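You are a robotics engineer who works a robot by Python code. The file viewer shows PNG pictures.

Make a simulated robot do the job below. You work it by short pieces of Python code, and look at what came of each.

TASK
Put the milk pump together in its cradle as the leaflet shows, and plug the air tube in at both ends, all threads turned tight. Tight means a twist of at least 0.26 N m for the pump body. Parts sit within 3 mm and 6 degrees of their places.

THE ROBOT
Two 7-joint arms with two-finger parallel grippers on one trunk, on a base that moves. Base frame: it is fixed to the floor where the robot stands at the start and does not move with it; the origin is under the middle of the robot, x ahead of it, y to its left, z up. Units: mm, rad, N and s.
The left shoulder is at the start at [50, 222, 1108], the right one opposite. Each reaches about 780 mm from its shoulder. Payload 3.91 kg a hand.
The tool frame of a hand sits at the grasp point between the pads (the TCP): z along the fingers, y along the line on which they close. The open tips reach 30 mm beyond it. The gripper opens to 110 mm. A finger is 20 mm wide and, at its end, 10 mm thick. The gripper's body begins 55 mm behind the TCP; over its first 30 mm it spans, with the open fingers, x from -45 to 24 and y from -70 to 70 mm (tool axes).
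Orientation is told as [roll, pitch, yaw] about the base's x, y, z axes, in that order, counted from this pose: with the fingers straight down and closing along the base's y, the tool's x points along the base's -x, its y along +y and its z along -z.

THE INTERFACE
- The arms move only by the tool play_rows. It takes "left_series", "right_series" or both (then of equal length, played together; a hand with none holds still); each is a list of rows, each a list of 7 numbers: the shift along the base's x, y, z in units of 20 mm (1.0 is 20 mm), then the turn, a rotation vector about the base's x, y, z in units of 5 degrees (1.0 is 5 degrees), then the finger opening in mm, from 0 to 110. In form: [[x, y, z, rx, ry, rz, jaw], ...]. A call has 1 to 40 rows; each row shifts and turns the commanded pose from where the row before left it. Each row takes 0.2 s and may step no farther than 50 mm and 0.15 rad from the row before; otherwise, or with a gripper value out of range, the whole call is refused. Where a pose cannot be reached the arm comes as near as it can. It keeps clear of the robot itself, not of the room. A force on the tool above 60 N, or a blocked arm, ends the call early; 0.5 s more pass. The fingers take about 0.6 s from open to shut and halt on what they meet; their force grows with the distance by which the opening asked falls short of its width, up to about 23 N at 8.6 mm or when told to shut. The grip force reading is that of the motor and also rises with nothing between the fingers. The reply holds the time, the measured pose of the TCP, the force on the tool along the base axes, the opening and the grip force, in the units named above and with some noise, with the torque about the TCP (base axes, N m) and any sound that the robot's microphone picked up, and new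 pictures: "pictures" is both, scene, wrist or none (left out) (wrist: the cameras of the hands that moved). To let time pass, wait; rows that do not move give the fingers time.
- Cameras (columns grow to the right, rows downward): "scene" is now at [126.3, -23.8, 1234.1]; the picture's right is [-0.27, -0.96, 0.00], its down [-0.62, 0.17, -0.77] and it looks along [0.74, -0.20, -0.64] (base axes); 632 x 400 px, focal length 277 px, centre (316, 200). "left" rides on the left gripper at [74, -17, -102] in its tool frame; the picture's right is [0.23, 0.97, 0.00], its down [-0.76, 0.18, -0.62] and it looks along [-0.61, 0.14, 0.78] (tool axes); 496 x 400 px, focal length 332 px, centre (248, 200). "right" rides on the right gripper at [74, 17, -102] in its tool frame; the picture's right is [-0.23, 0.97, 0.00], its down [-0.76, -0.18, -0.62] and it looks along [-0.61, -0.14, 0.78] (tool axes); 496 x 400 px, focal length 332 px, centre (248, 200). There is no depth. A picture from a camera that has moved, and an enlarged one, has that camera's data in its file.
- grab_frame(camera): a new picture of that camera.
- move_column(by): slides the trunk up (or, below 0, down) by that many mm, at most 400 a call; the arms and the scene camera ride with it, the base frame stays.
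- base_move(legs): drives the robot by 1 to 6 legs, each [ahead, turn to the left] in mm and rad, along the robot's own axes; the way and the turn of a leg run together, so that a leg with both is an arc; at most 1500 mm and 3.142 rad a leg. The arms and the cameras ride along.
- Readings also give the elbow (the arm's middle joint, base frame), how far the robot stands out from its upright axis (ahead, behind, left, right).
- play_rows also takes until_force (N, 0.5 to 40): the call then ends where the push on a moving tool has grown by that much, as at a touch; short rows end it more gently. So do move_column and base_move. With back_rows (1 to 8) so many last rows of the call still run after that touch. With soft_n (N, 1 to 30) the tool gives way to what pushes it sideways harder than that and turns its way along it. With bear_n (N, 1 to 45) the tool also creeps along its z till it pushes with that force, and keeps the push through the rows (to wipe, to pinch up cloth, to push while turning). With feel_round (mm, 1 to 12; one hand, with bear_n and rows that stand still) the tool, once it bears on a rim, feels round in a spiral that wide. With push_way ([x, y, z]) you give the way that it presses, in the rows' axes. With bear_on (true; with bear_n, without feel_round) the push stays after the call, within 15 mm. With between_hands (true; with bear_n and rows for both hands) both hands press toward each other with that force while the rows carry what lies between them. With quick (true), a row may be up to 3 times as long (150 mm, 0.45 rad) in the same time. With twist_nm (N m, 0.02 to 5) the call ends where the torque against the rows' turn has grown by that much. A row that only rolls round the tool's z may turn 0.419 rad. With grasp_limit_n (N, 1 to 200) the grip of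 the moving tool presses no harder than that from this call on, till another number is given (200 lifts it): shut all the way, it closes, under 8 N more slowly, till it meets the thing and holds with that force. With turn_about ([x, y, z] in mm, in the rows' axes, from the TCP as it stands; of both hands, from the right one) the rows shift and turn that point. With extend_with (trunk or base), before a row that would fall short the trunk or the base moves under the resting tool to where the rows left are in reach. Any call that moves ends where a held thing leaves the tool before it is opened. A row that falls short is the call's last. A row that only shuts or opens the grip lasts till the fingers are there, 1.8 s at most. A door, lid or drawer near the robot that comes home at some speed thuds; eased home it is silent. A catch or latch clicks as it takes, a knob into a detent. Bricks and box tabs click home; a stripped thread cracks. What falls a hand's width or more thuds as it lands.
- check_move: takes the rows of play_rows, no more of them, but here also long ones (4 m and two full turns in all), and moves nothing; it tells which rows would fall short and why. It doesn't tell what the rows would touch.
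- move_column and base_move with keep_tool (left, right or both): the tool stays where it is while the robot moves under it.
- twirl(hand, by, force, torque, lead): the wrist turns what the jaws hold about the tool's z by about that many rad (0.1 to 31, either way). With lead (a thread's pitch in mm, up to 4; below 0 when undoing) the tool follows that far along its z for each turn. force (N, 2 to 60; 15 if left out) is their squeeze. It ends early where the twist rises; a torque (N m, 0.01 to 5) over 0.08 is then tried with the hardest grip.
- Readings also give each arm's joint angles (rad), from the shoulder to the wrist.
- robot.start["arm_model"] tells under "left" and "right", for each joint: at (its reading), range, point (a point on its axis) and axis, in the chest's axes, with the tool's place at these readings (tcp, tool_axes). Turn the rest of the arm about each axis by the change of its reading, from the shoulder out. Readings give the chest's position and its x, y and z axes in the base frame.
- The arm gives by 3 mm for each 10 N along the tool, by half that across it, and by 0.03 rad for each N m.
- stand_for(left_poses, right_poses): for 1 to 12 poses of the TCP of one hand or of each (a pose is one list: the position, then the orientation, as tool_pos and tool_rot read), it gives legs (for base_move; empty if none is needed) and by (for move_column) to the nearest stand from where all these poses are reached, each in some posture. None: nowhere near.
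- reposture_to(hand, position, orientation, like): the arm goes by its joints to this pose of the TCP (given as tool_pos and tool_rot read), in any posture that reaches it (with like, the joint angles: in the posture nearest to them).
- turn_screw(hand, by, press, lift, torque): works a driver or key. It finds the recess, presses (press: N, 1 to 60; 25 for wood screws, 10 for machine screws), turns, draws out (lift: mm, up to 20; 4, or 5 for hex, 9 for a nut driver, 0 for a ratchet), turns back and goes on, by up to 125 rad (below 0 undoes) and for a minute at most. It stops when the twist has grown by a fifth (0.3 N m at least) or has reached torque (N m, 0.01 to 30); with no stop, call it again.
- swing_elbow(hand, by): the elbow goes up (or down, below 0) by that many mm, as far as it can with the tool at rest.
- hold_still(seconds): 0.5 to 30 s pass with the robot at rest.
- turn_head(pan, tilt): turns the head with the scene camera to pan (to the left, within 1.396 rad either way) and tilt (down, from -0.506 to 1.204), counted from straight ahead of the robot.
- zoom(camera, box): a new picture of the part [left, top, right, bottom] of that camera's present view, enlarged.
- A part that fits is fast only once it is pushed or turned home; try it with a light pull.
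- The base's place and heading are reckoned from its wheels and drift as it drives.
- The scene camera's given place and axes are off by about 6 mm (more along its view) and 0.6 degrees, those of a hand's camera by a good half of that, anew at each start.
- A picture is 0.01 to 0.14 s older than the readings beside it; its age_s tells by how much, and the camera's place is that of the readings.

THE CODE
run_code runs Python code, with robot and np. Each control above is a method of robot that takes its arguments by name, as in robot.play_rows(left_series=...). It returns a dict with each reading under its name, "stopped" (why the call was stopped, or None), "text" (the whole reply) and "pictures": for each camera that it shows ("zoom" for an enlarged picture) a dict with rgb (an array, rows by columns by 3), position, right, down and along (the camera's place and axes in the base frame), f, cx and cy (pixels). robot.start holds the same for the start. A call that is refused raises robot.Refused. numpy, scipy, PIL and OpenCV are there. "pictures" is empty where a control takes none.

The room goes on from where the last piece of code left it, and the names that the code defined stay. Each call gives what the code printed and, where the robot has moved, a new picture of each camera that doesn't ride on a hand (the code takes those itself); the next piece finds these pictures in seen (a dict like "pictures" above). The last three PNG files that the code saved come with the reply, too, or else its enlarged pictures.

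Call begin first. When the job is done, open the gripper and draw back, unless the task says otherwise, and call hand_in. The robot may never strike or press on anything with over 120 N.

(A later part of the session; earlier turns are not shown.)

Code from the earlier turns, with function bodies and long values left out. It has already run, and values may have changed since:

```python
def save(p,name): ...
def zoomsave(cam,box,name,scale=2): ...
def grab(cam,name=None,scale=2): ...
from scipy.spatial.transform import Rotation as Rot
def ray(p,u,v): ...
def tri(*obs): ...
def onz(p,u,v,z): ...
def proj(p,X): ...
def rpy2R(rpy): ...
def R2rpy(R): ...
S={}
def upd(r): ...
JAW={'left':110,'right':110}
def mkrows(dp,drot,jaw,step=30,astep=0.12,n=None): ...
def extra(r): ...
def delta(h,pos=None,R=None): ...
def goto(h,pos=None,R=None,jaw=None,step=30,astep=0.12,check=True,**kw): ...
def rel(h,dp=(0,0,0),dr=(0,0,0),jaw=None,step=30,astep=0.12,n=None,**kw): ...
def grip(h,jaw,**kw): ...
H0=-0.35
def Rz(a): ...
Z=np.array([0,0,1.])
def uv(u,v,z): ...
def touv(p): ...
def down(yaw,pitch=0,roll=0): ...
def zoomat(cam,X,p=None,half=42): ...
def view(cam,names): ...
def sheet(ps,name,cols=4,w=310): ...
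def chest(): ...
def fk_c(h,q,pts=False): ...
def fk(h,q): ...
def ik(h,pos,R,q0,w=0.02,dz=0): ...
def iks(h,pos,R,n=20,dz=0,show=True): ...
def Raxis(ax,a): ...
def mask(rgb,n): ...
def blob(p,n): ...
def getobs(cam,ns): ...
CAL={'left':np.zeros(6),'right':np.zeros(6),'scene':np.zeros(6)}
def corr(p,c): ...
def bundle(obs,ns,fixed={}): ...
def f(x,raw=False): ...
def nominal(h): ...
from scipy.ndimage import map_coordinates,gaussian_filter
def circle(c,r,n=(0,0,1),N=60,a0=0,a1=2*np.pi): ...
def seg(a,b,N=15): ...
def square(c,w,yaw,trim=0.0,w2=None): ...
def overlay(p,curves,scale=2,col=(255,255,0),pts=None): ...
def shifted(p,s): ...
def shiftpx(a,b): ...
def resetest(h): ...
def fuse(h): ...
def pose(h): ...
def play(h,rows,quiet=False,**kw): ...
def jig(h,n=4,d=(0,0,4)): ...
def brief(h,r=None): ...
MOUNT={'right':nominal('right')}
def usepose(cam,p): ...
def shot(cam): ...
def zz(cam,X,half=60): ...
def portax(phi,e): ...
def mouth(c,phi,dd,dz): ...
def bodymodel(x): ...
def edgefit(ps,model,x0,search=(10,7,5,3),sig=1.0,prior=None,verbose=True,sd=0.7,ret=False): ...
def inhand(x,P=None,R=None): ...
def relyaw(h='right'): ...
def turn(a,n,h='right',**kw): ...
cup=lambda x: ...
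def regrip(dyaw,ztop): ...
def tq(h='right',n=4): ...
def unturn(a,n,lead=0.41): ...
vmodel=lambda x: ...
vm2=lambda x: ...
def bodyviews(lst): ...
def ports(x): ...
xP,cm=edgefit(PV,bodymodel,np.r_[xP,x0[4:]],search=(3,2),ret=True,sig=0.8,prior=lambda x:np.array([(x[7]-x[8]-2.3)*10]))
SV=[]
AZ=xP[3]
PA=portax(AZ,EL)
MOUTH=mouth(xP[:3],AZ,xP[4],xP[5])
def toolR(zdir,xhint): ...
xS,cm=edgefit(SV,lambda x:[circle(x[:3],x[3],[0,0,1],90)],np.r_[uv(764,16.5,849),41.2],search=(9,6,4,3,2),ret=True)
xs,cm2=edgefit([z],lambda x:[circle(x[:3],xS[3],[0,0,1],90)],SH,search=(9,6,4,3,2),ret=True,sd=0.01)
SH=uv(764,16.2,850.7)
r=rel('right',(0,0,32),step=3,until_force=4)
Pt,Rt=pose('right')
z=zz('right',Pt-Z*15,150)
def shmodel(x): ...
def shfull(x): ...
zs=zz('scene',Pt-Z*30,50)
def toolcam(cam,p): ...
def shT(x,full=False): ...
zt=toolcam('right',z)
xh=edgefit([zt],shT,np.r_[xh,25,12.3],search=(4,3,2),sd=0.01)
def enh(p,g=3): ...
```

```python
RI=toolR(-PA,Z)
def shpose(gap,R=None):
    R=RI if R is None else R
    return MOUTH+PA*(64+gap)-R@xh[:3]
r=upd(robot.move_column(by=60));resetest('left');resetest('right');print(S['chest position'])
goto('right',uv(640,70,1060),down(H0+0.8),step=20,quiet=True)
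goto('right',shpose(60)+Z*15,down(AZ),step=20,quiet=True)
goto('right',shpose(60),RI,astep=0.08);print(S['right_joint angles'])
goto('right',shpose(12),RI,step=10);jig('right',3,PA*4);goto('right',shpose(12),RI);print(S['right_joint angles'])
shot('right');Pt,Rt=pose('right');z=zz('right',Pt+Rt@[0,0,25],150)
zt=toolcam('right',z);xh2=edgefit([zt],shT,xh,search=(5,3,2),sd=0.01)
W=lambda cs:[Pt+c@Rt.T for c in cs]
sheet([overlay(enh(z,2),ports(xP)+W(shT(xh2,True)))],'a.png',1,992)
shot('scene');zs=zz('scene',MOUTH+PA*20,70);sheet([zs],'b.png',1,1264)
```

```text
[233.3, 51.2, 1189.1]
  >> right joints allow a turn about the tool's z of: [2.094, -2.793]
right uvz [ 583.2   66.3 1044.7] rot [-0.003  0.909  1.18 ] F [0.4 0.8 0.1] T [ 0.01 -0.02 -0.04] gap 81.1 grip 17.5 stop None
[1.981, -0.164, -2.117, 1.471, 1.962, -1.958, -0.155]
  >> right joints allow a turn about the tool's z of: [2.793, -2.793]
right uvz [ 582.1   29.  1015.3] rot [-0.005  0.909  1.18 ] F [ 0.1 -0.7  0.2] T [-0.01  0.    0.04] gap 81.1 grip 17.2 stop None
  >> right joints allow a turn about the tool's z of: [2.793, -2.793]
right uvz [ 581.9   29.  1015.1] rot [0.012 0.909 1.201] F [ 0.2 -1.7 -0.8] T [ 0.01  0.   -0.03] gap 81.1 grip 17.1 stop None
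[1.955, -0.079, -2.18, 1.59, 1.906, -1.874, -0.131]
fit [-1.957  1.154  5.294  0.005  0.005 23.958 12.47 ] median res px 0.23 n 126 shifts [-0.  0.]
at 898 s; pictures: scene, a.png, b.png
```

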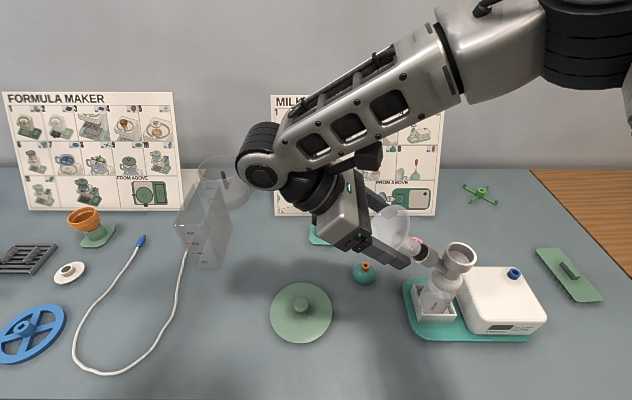

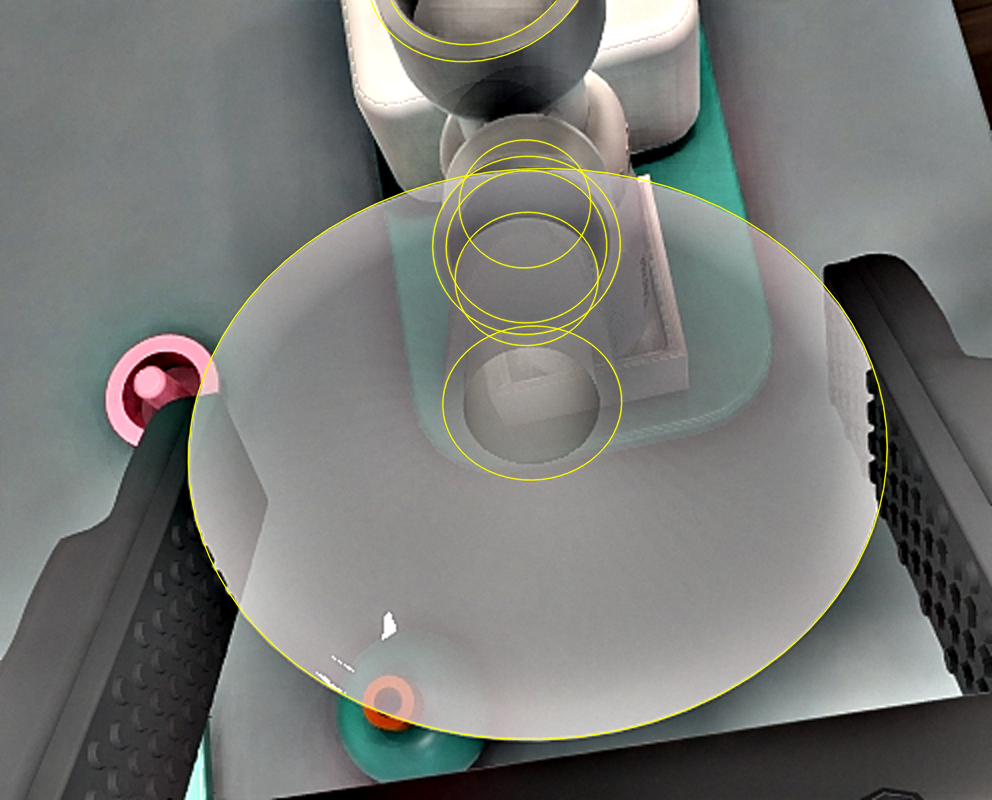

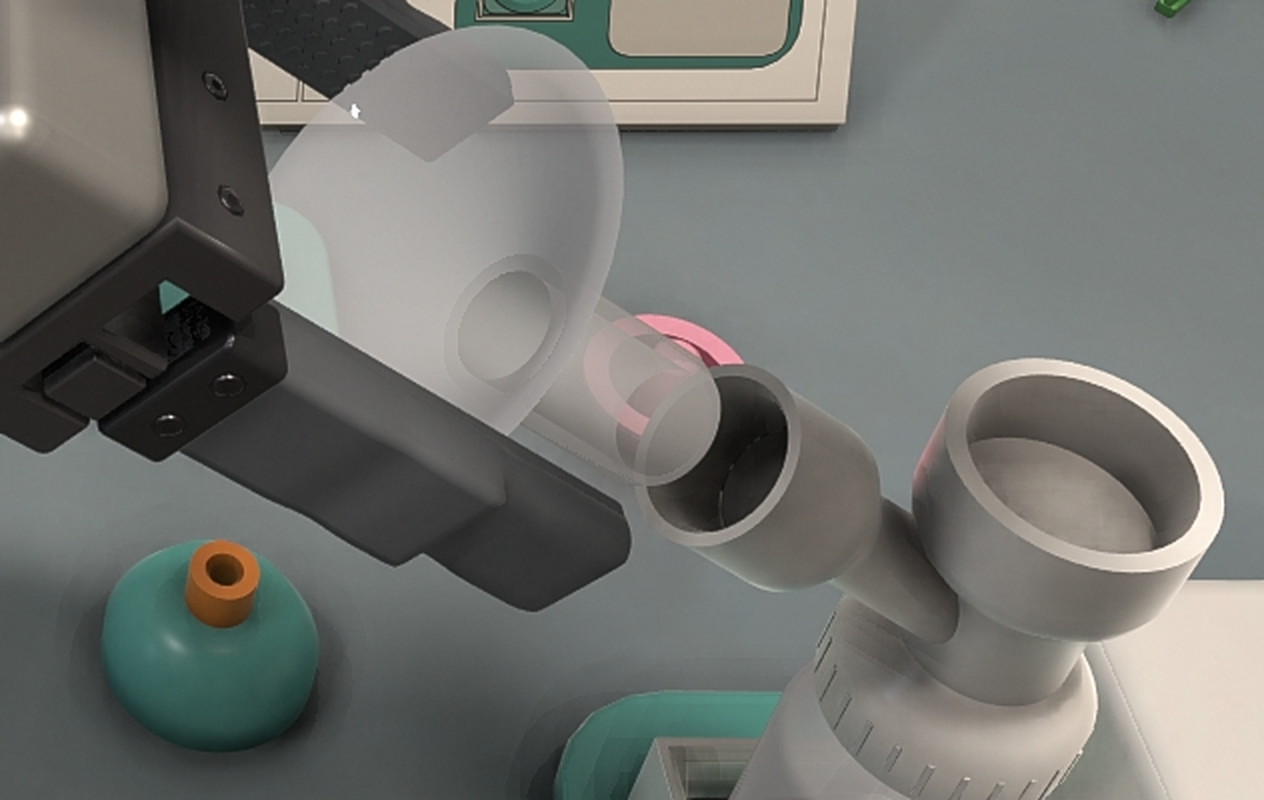

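```python
z2=zz('right',MOUTH-PA*5+Z*8,70)
xq,cm=edgefit([z2],lambda x:bodymodel(np.r_[x,xP[3:]]),xP[:3],search=(9,6,4,3),sd=0.01,ret=True,prior=lambda x:(x-xP[:3])/1.0)
print('port offset in tool axes',Rt.T@(xq-xP[:3]))
sheet([overlay(enh(z2,2),bodymodel(np.r_[xq,xP[3:]])+W(shT(xh2,True))[1:])],'a.png',1,992)
tip=Pt+Rt@(xh2[:3]-64*np.array([xh2[3],xh2[4],-1]));M2=MOUTH+xq-xP[:3]
print('mouth - tip in port axes',RI.T@(M2-tip))
```

```text
fit [ 508.28  -287.114  963.786] median res px 0.31 n 95 shifts [-0.  0.]
port offset in tool axes [ 0.348  0.616 -0.04 ]
mouth - tip in port axes [ 0.606  0.828 11.88 ]
at 900 s; pictures: a.png
```

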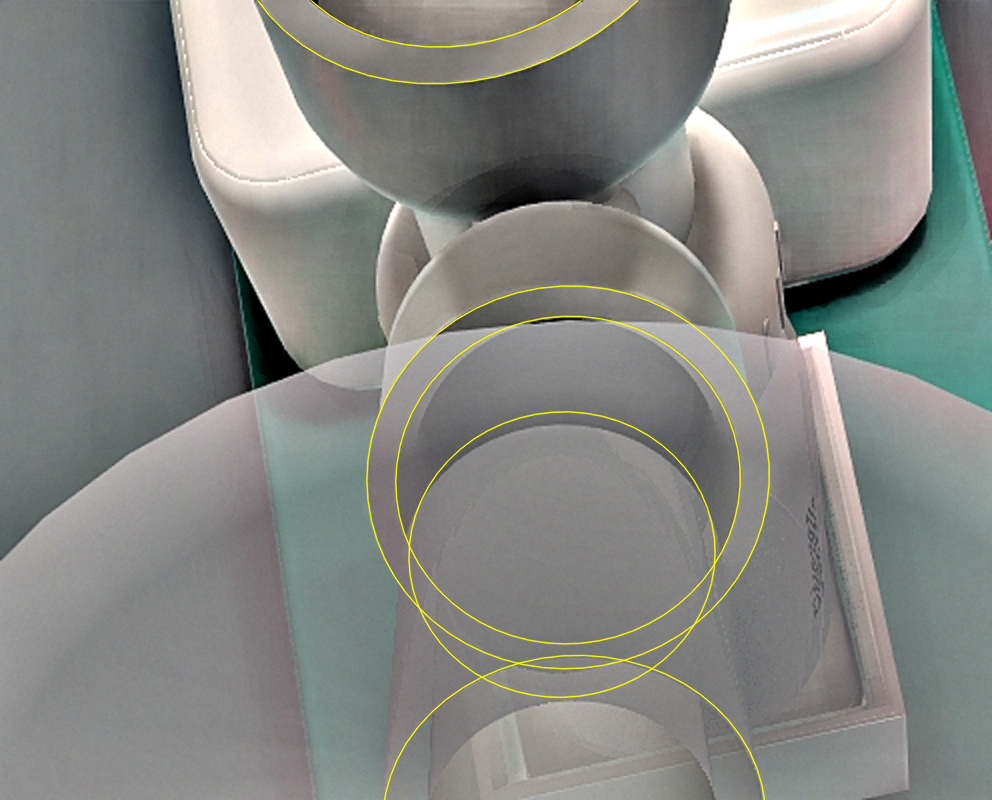

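```python
rel('right',RI@[0.5,0.6,0],quiet=True)
def depth():
    Pt,Rt=pose('right');tip=Pt+Rt@(xh2[:3]-64*np.array([xh2[3],xh2[4],-1]));return RI.T@(tip-MOUTH)
def ft(): return 'F(port axes) %s T %s'%((RI.T@np.array(S['right_contact_force'])).round(1),(RI.T@np.array(S['right_wrist_torque'])).round(2))
for i in range(8):
    r=rel('right',-PA*(9 if i==0 else 4),step=1.5,until_force=4,quiet=True)
    print(depth().round(1),ft())
    if r['stopped']: break
shot('scene');zs1=zz('scene',MOUTH+PA*20,70);sheet([zs1],'b.png',1,1264)
```

```text
[ 0.2  0.4 -2.9] F(port axes) [-1.  -0.7  0.4] T [-0.02 -0.02  0.04]
[0.2 0.4 1.1] F(port axes) [ 0.1 -0.8  0.9] T [ 0.06 -0.03 -0.01]
[0.3 0.3 5. ] F(port axes) [-0.4  0.4 -0.6] T [ 0.05  0.01 -0.02]
  >> stopped in row 3 (right hand): the force on the tool changed by as much as was asked; the commanded pose now lies on the row's line, as far along as the tool got
[ 0.2 -0.5  6.1] F(port axes) [ 0.9  0.5 -0.8] T [0.   0.01 0.02]
at 909 s; pictures: scene, b.png
```

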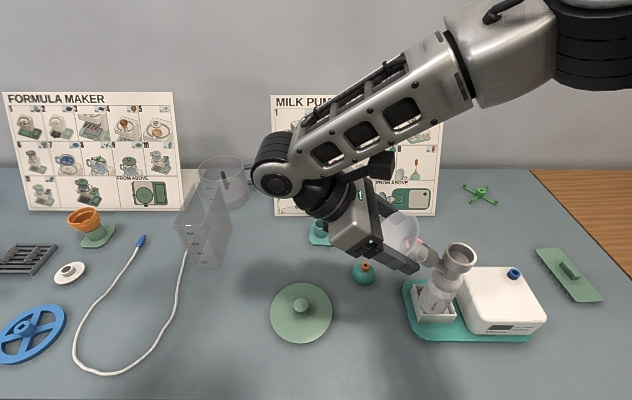

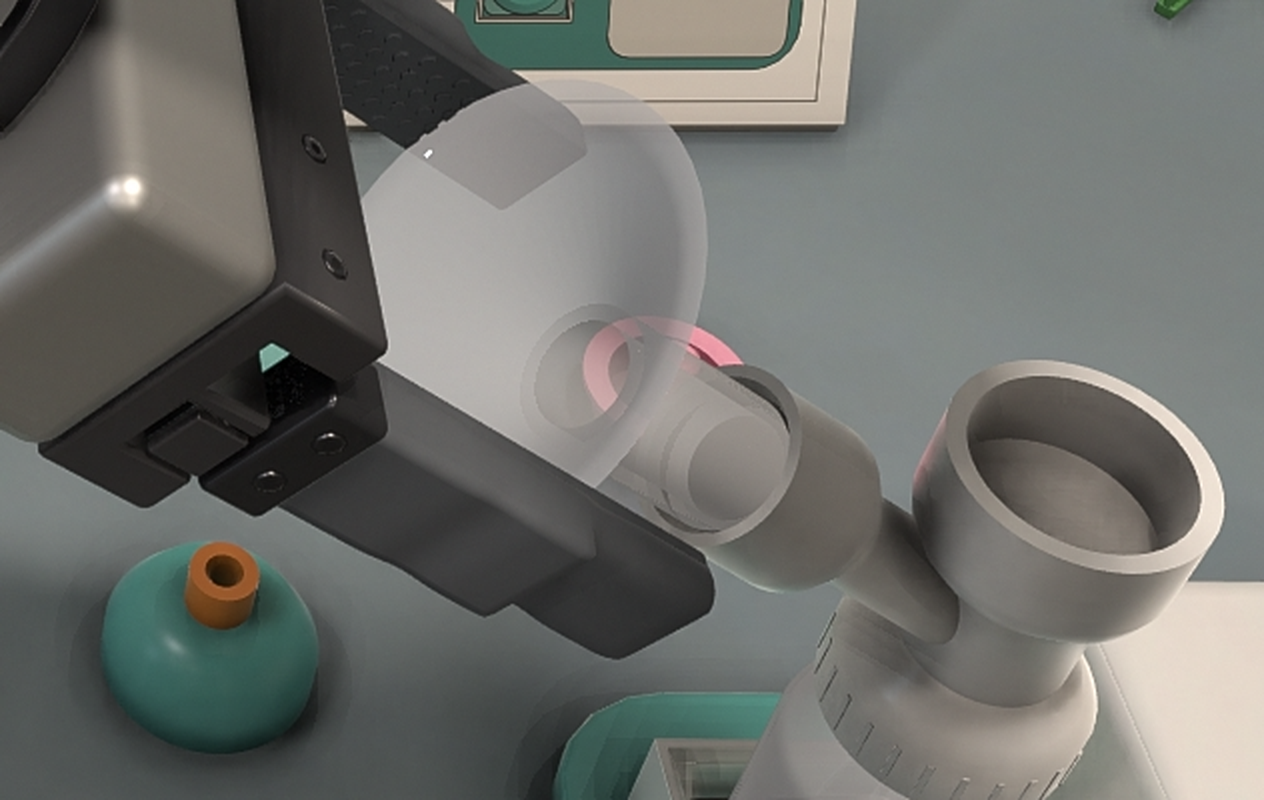

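```python
ps=grab('scene');u0,v0=proj(ps,MOUTH+PA*20);BOX=[int(u0-70),int(v0-44),int(u0+70),int(v0+44)]
def sz(): return robot.zoom(camera='scene',box=BOX)['pictures']['zoom']
ref=sz()
def cupshift(z): return shiftpx(ref['rgb'][170:320,455:625],z['rgb'][170:320,455:625])/z['f']*480
for i in range(6):
    r=rel('right',-PA*1.0,quiet=True);z=sz()
    print(depth().round(1),ft(),'cup shift',cupshift(z).round(1),S['right_finger_gap'])
    if np.linalg.norm(S['right_contact_force'])>14: break
sheet([z],'b.png',1,1264)
```

```text
[ 0.6 -0.6  7.1] F(port axes) [ 1.3 -1.  -2.7] T [0.02 0.02 0.02] cup shift [0.7 0.2] 80.8
[ 0.8 -0.7  7.9] F(port axes) [ 2.1  1.  -6.6] T [ 0.02  0.03 -0.  ] cup shift [1.2 0.1] 80.8
[ 0.8 -0.7  8.9] F(port axes) [ 1.5 -0.8 -5.7] T [ 0.02  0.06 -0.01] cup shift [1.3 0.2] 80.8
[ 1.1 -0.3  9.1] F(port axes) [ 3.  -1.2 -8.2] T [0.04 0.07 0.06] cup shift [2.3 0.1] 80.8
[ 1.2 -0.4  9.4] F(port axes) [ 2.9 -1.4 -9.8] T [0.01 0.06 0.01] cup shift [3.2 0.4] 80.8
[ 1.5 -0.3  9.8] F(port axes) [  3.6  -0.4 -10.6] T [0.11 0.06 0.01] cup shift [5.  0.1] 80.8
at 915 s; pictures: scene, b.png
```

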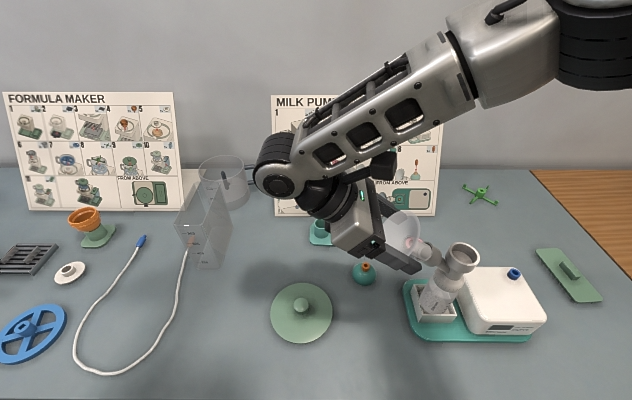

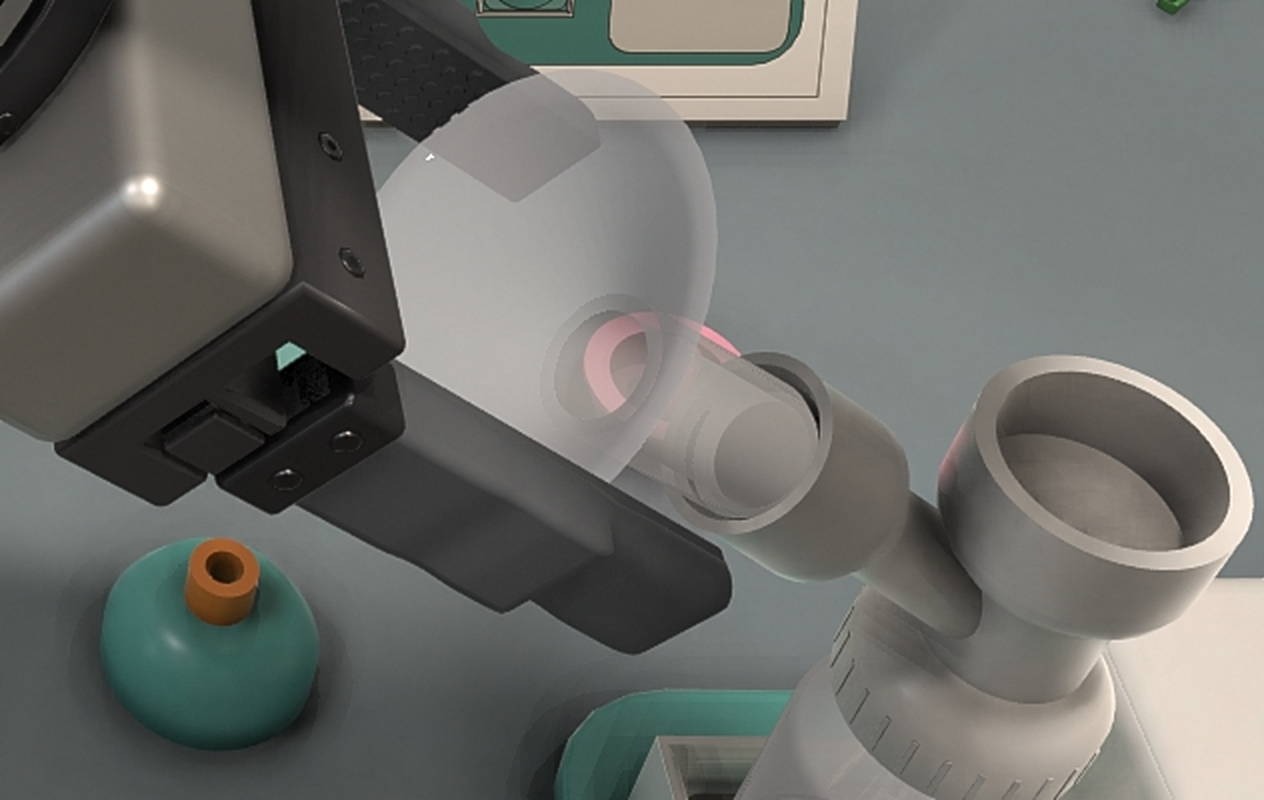

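```python
for i in range(3):
    r=rel('right',PA*2.0,step=1,quiet=True);z=sz()
    print(depth().round(1),ft(),'cup shift',cupshift(z).round(1),S['right_finger_gap'])
sheet([z],'b.png',1,1264)
shot('right');Pt,Rt=pose('right');z=zz('right',Pt+Rt@[0,0,25],150)
zt=toolcam('right',z);xh3=edgefit([zt],lambda x:shT(np.r_[x,24,12.47]),xh2[:5],search=(8,5,3,2),sd=0.01)
sheet([overlay(enh(z,2),ports(xP)[:4]+W(shT(np.r_[xh3,24,12.47],True)))],'a.png',1,992)
```

```text
[ 1.4 -0.4  7.8] F(port axes) [ 1.6 -1.1 -5.9] T [ 0.02  0.08 -0.  ] cup shift [4.8 0.6] 80.8
[ 1.2 -0.3  6.1] F(port axes) [ 0.1 -1.3 -2. ] T [ 0.05  0.05 -0.02] cup shift [2.9 0.5] 80.8
[ 1.1 -0.2  4.4] F(port axes) [-0.6 -0.   0.6] T [0.02 0.01 0.  ] cup shift [1.4 0.3] 80.8
fit [-1.916  1.204  5.157 -0.005  0.008] median res px 0.21 n 132 shifts [0. 0.]
at 921 s; pictures: scene, b.png, a.png
```

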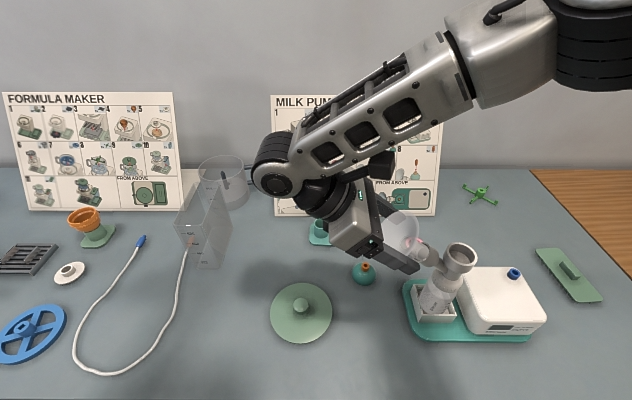

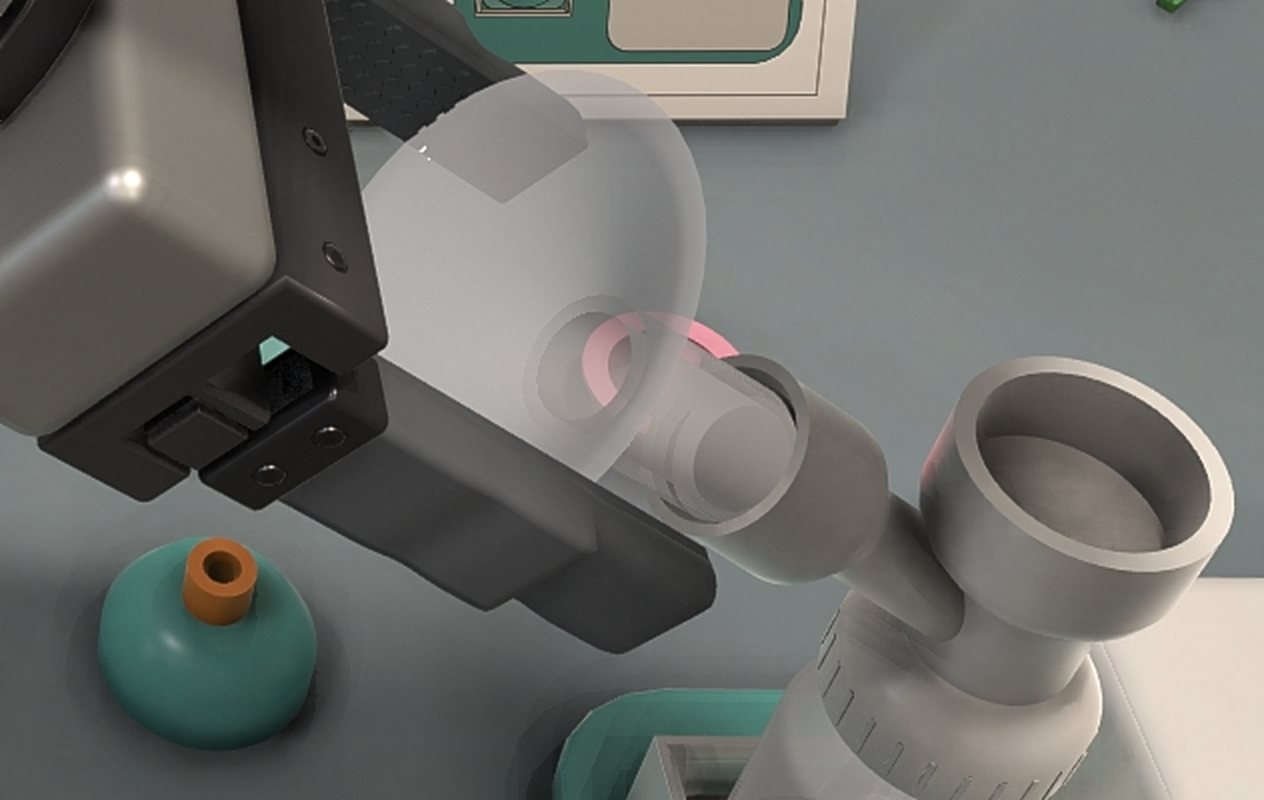

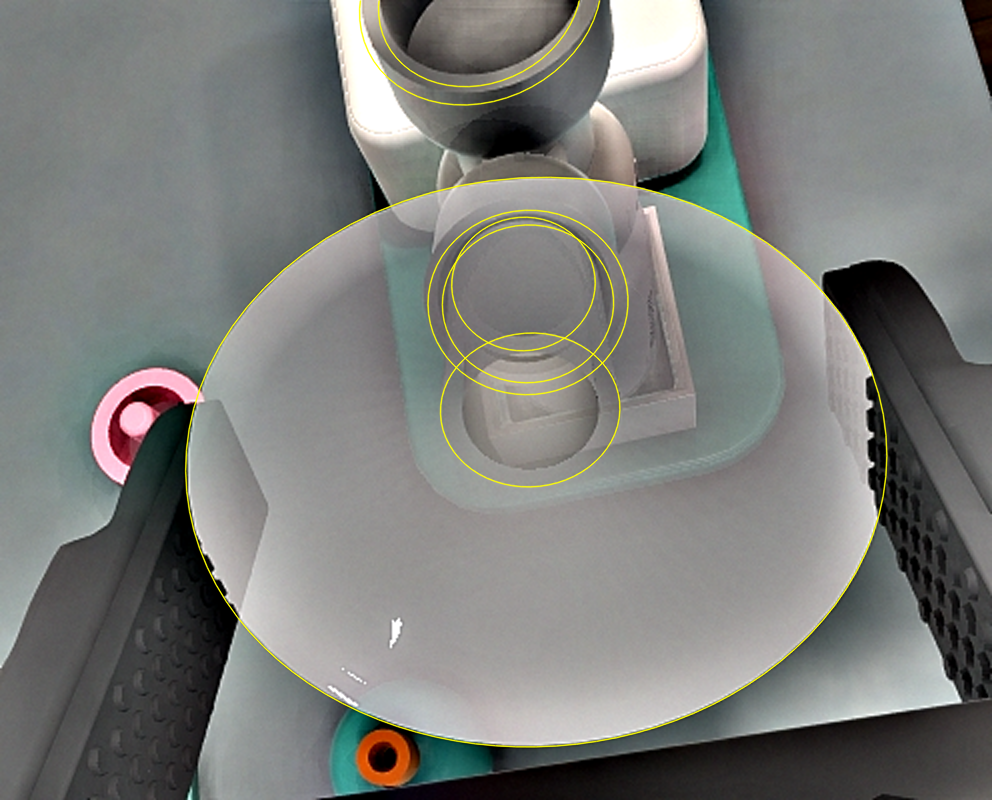

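```python
rel('right',PA*12,step=2,quiet=True);z=sz();print('cup shift',cupshift(z))
goto('right',shpose(60),RI,step=10,quiet=True)
goto('right',shpose(60)+Z*15,down(AZ),astep=0.08,quiet=True)
goto('right',uv(640,70,1060),down(H0+0.8),step=20,quiet=True)
r=upd(robot.move_column(by=-60));resetest('left');resetest('right')
Rd=down(H0)
goto('right',uv(764,16.2,990)-Rd@[xh[0],xh[1],0],Rd,step=20,quiet=True)
goto('right',uv(764,16.2,900)-Rd@[xh[0],xh[1],0],Rd,step=20,quiet=True);jig('right',3)
shot('right');Pt,Rt=pose('right');z=zz('right',Pt+Rt@[0,0,35],150)
zt=toolcam('right',z);xh3=edgefit([zt],lambda x:shT(np.r_[x,24,12.47]),xh2[:5],search=(8,5,3,2),sd=0.01)
ST=uv(763.8,16.3,810)
sheet([overlay(enh(z,2),[circle(ST,15.5),circle(ST,13.4)]+W(shT(np.r_[xh3,24,12.47],True)))],'a.png',1,992)
```

```text
cup shift [-0.92   0.415]
fit [-1.904  1.222  5.149  0.002  0.009] median res px 0.21 n 138 shifts [ 0. -0.]
at 941 s; pictures: scene, a.png
```

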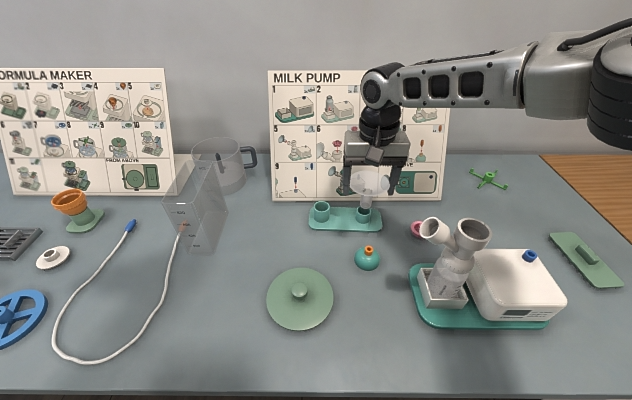

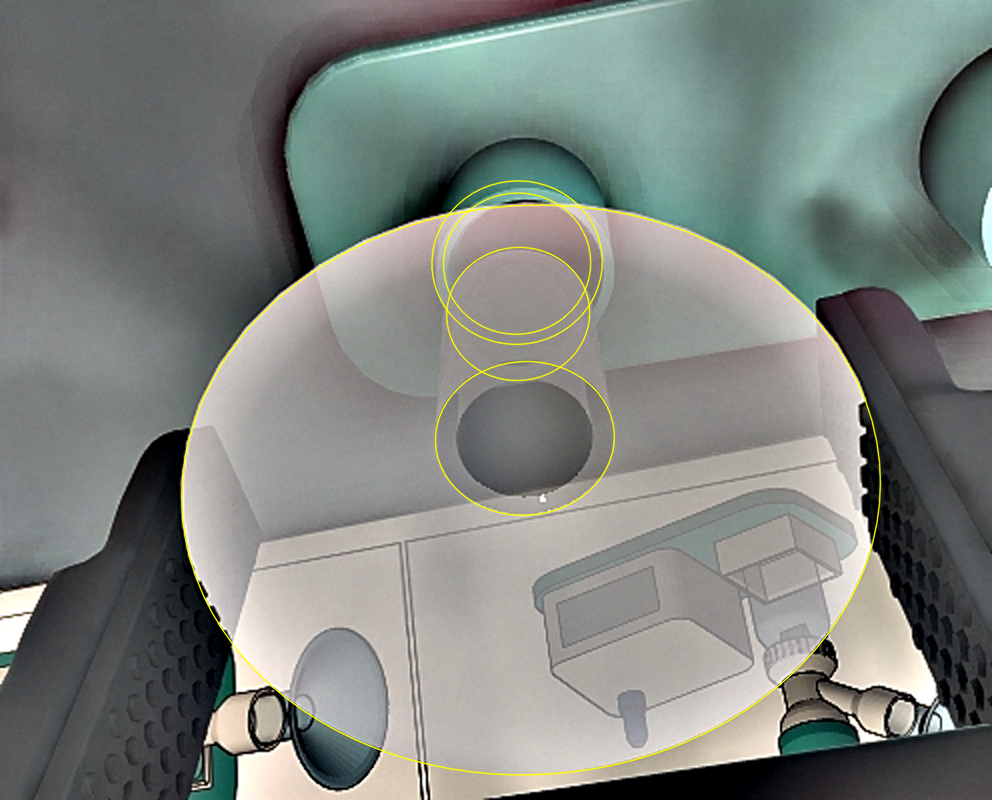

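```python
z2=zz('right',ST,55)
xr=edgefit([z2],lambda x:[circle([x[0],x[1],810],x[2]),circle([x[0],x[1],810],x[3])],np.r_[(ST+uv(1.5,1.3,0))[:2],15.8,13.8],search=(8,5,4,3),sd=0.01);print(touv(np.r_[xr[:2],0]))
sheet([overlay(enh(z2,2),[circle([*xr[:2],810],xr[2]),circle([*xr[:2],810],xr[3])])],'a.png',1,992)
tip=Pt+Rt@(xh3[:3]-64*np.array([xh3[3],xh3[4],-1]));d=np.r_[xr[:2]-tip[:2],0];print(touv(tip),touv(d))
if np.linalg.norm(d)<3.5:
    rel('right',d,quiet=True)
    r=rel('right',(0,0,-48),step=2.5,until_force=3)
shot('scene');zs=zz('scene',ST+Z*15,50);sheet([zs],'b.png',1,1264)
```

```text
fit [ 725.658 -246.506   16.361   14.31 ] median res px 0.21 n 68 shifts [0. 0.]
[766.19   17.265   0.   ]
[764.017  16.151 830.201] [2.173 1.115 0.   ]
  >> right joints allow a turn about the tool's z of: [2.443, -3.665] | stopped in row 20 (right hand): the force on the tool changed by as much as was asked; the commanded pose now lies on the row's line, as far along as the tool got
right uvz [764.5  17.5 856.1] rot [ 0.     0.002 -0.353] F [0.  0.  0.7] T [-0.01  0.01 -0.04] gap 80.7 grip 17.5 stop stopped in row 20 (right hand): the force on the tool changed by as much as was asked; the commanded pose now lies on the row's line, as far along as the tool got
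at 950 s; pictures: scene, a.png, b.png
```

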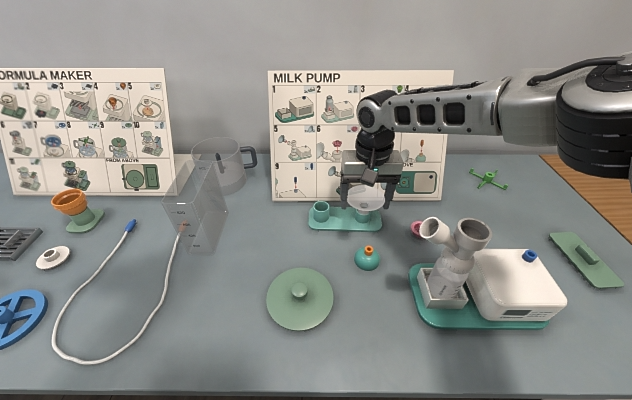

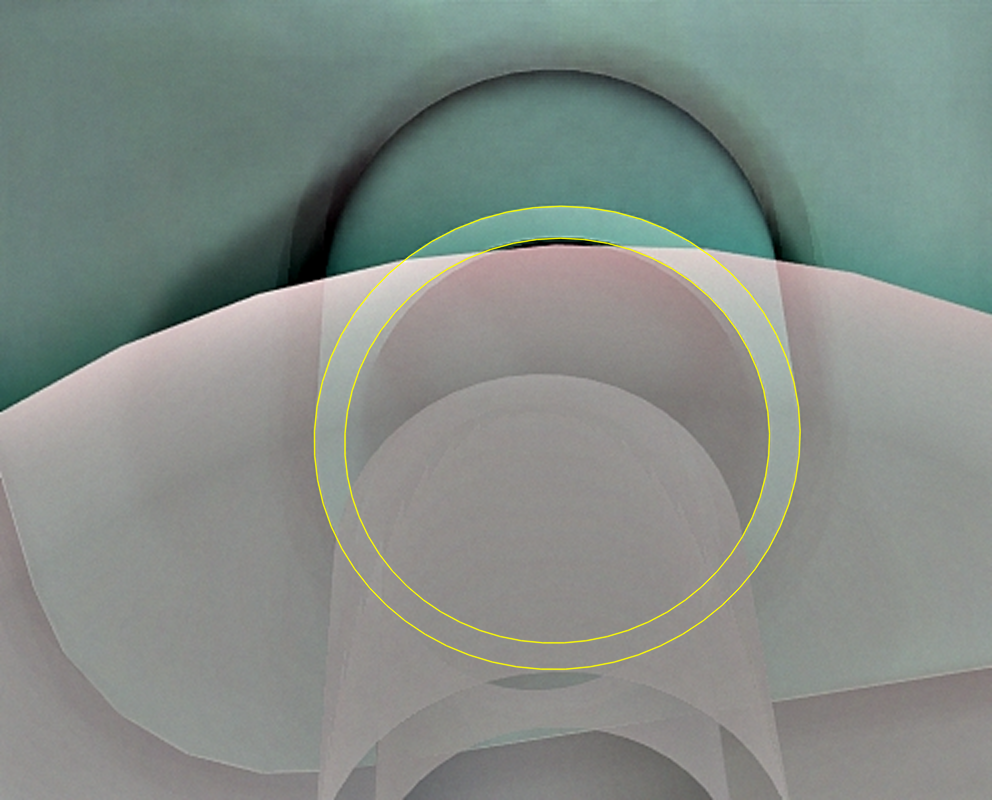

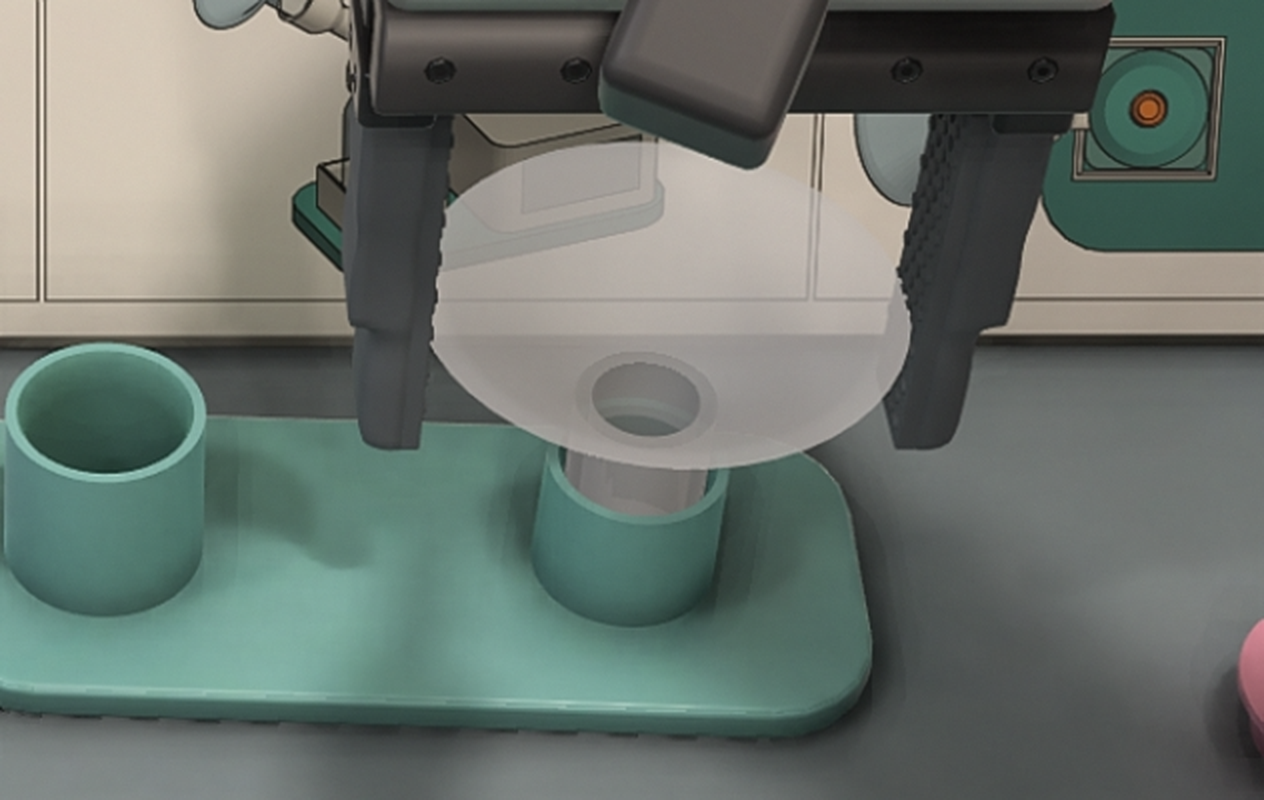

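```python
grip('right',102,quiet=True);rel('right',(0,0,60),step=10,quiet=True);rel('right',(0,0,130),step=25,quiet=True)
goto('right',uv(680,-160,1070),down(H0+0.3),quiet=True)
goto('left',uv(520,520,1100),down(H0+0.3),quiet=True)
r=upd(robot.base_move(legs=[[0,-0.3]]));print(r['stopped'],S['robot x, y, heading']);extra(r);resetest('left');resetest('right')
r=upd(robot.turn_head(pan=0.15,tilt=0.75))
print(S['left_joint angles'],S['right_joint angles'])
for yaw in(0,-0.5):
    print('left pick',yaw);iks('left',uv(764,16,857),down(H0+yaw),n=10)
for sg in (1,-1):
    print('left insert',sg);iks('left',shpose(-20),toolR(-PA,Z*sg),n=10)
```

```text
None [230.8, 50.7, -0.665]
[2.436, 1.478, -1.923, 1.984, 1.864, -1.998, 0.869] [2.166, 0.824, -2.033, 1.51, 1.958, -1.592, 0.286]
left pick 0
   [ 1.402  0.133 -1.558  0.855  1.45  -1.454  1.04 ] margin 0.53 elbow [ 602.208  252.25  1082.944]
   [ 1.457  0.13  -1.688  0.856 -1.57   1.398 -2.098] margin 0.53 elbow [ 603.944  251.026 1096.556]
left pick -0.5
   [ 1.402  0.133 -1.559  0.856  1.451 -1.454  0.54 ] margin 0.53 elbow [ 602.216  252.25  1082.988]
   [ 1.457  0.13  -1.688  0.856 -1.57   1.398 -2.598] margin 0.40 elbow [ 603.948  251.041 1096.559]
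left insert 1
   [ 1.243  0.759 -1.276  2.129 -1.765  0.842  0.033] margin 0.38 elbow [ 583.554  438.218 1064.487]
   [-1.039  2.522  0.886  2.129 -1.417  0.154  0.062] margin 0.04 elbow [ 578.26   407.707 1248.996]
   [-0.978  2.566  0.812  2.127  1.961 -0.088  3.002] margin 0.00 elbow [ 573.463  398.464 1264.92 ]
left insert -1
   [ 1.115  0.722 -1.129  2.129  1.339 -0.944  0.006] margin 0.38 elbow [ 577.617  431.915 1036.826]
   [ 2.236  0.51  -2.419  2.129  0.366  0.031  1.503] margin 0.15 elbow [ 566.026  383.925 1285.053]
   [ 2.256  0.49  -2.445  2.129 -2.199 -0.049 -2.201] margin 0.12 elbow [ 563.566  379.336 1290.705]
   [ 0.654  0.364 -0.563  2.129 -2.022  1.46   2.954] margin 0.05 elbow [522.226 358.274 919.238]
   [-1.126  2.472  0.989  2.132 -1.538  0.242 -3.002] margin 0.00 elbow [ 583.314  418.099 1227.554]
   [ 1.894  0.722 -2.012  2.132 -1.595  0.352 -3.002] margin 0.00 elbow [ 587.862  428.609 1199.406]
   [-0.978  2.566  0.812  2.127 -1.181  0.088  3.002] margin 0.00 elbow [ 573.448  398.469 1264.946]
at 964 s; pictures: scene
```

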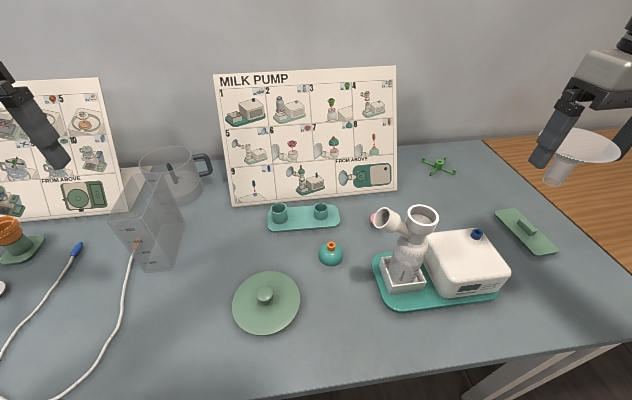

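```python
brief('right');print(JAW)
p=grab('right','a.png')
zoomsave('scene',[500,80,632,200],'b.png')
```

```text
right uvz [ 572.1 -288.4 1070.9] rot [-0.002 -0.002 -0.35 ] F [ 0.9  1.  -0.2] T [ 0.03  0.01 -0.01] gap 102.1 grip 0.0 stop None
{'left': 110.0, 'right': 102.0}
at 964 s; pictures: a.png, b.png
```

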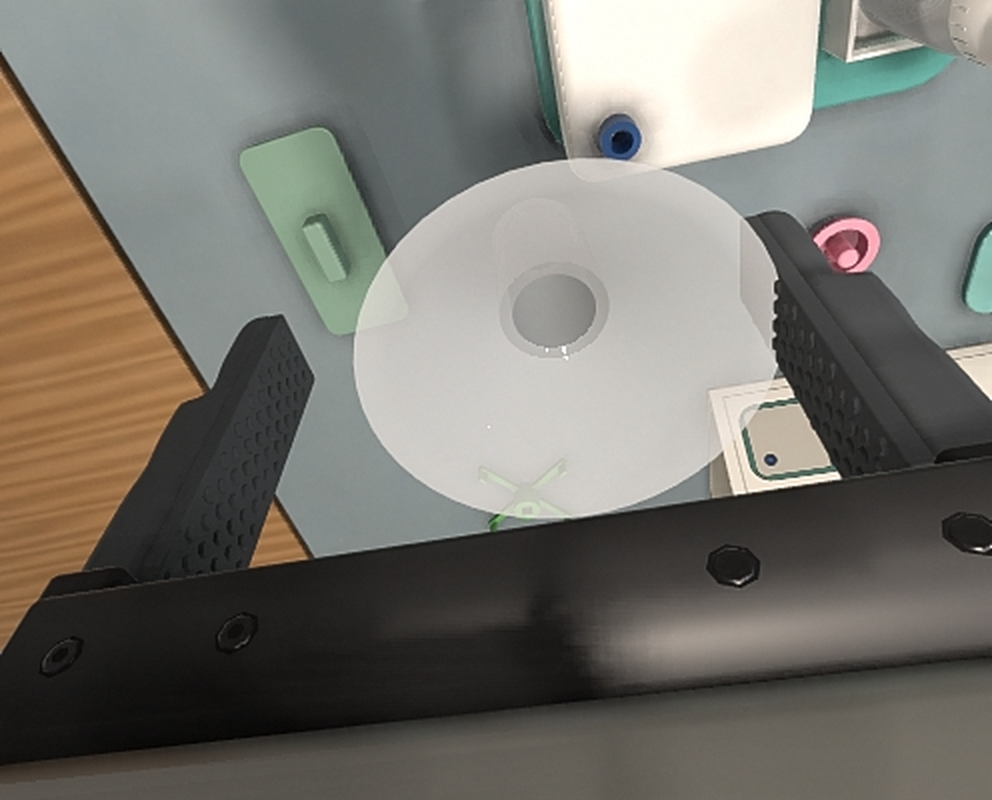

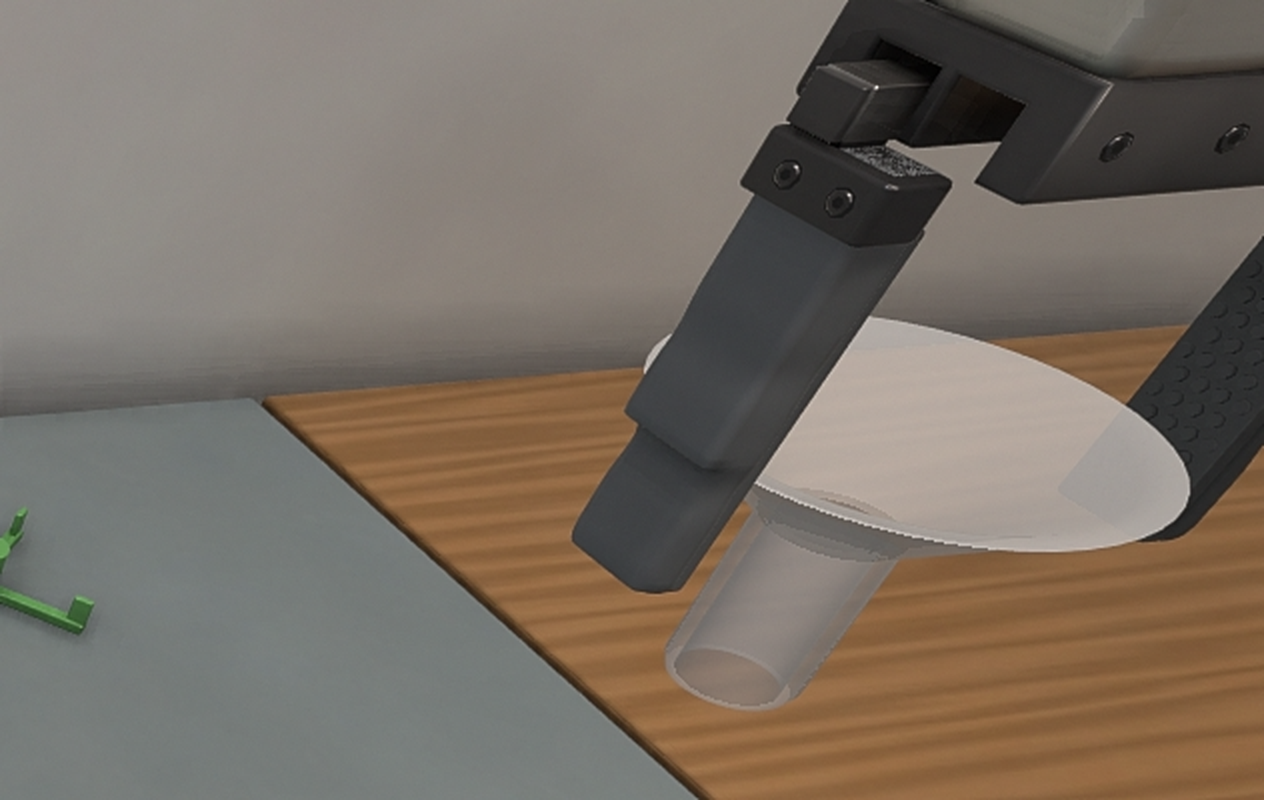

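```python
grip('right',0,grasp_limit_n=4)
goto('right',uv(700,-120,1070),down(H0+0.3),step=10,quiet=True)
goto('right',uv(750,10,960),down(H0),step=10,quiet=True);jig('right',2,(0,0,3))
p=shot('right');Pt,Rt=pose('right');z=zz('right',Pt+Rt@[0,0,35],150)
zt=toolcam('right',z);xh3=edgefit([zt],lambda x:shT(np.r_[x,24,12.47]),xh3[:5],search=(9,6,4,3,2),sd=0.01)
sheet([overlay(p,[circle(ST,16.3),circle(uv(770.2,109.9,821),18.4),circle(uv(656,21.5,816),7.5)]+W(shT(np.r_[xh3,24,12.47],True)))],'a.png',1,1240);brief('right')
```

```text
>> right joints allow a turn about the tool's z of: [2.793, -3.316]
right uvz [ 572.3 -288.4 1069.9] rot [-0.002 -0.002 -0.35 ] F [-0.2  0.1  0.2] T [-0.01  0.01  0.  ] gap 81.0 grip 4.7 stop None
fit [-1.933  1.354  3.39   0.011  0.053] median res px 0.17 n 133 shifts [ 0. -0.]
right uvz [750.1   9.8 960.2] rot [-0.003 -0.002 -0.354] F [0.5 1.  0.1] T [-0.01 -0.05 -0.04] gap 81.0 grip 4.3 stop None
at 982 s; pictures: scene, a.png
```

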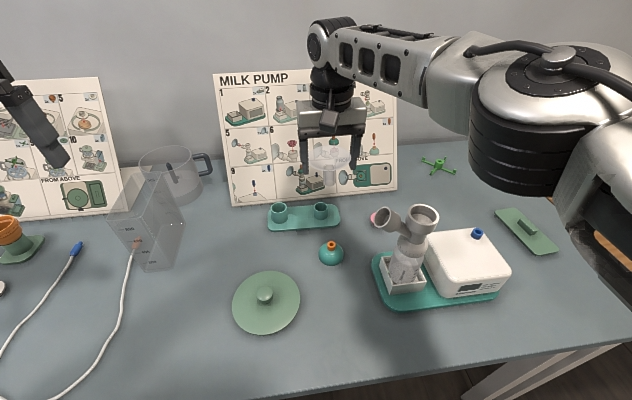

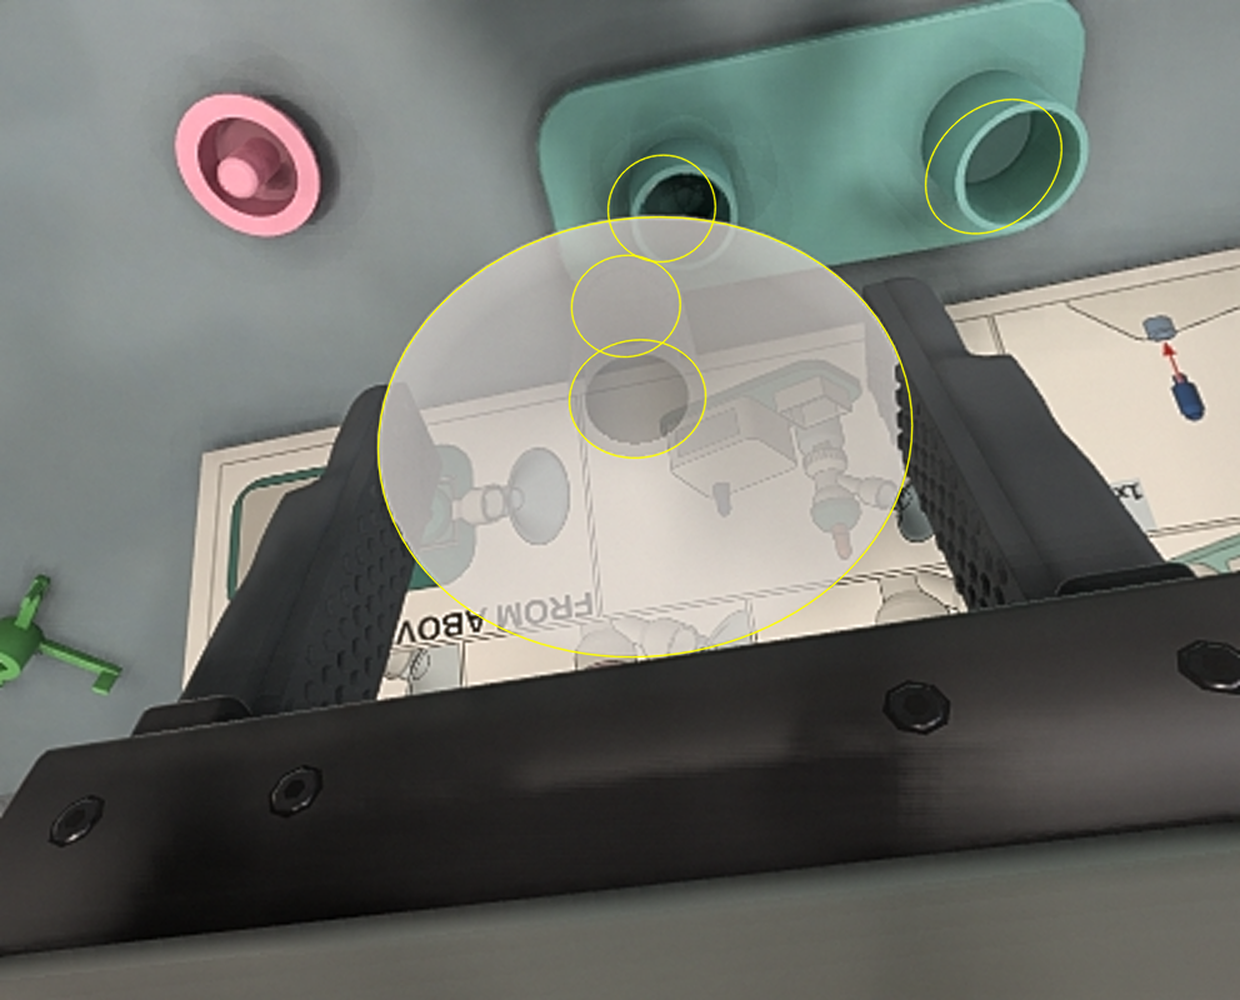

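```python
ST=onz(p,686/2.5,216/2.5,810);print(touv(ST))
n_t=np.array([xh3[3],xh3[4],-1]);n_t/=np.linalg.norm(n_t)
Rd=down(H0);nw=Rd@n_t;ax=np.cross(nw,Z);Rd2=Rot.from_rotvec(ax).as_matrix()@Rd
tip_t=xh3[:3]-64*n_t
goto('right',ST+Z*35-Rd2@tip_t,Rd2,step=10,astep=0.03,quiet=True);jig('right',3,(0,0,3))
shot('right');Pt,Rt=pose('right');z2=zz('right',ST,55)
xr=edgefit([z2],lambda x:[circle([x[0],x[1],810],16.36),circle([x[0],x[1],810],14.31)],ST[:2],search=(10,7,4,3),sd=0.01);print(touv(np.r_[xr[:2],0]))
sheet([overlay(enh(z2,2),[circle([*xr[:2],810],16.36),circle([*xr[:2],810],14.31)]+W(shT(np.r_[xh3,24,12.47],True)))],'a.png',1,992)
ST=np.r_[xr,810];tip=Pt+Rt@tip_t;print(touv(tip),touv(ST-tip))
```

```text
[767.128  23.186 810.   ]
Traceback (most recent call last):
  File "code88", line 5, in <module>
    goto('right',ST+Z*35-Rd2@tip_t,Rd2,step=10,astep=0.03,quiet=True);jig('right',3,(0,0,3))
    ~~~~^^^^^^^^^^^^^^^^^^^^^^^^^^^^^^^^^^^^^^^^^^^^^^^^^^^^^^^^^^^^^
  File "code6", line 28, in goto
    if 'every row is in reach' not in t: raise RuntimeError(t)
                                         ^^^^^^^^^^^^^^^^^^^^^
RuntimeError: right hand would fall short: row 6, 7 (row 6: joint 2 at its end (1 is at the shoulder); short by 4.0 mm and 0.0 rad; no clear posture reaches the last pose from here; it does with the base 100.0 mm ahead and 0.0 to the left; it does with the tool turned by [0.227, -0.471, -0.017] rad about the base axes; with extend_with the robot looks for a place from which the rows are in reach)
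at 984 s; pictures: scene
```

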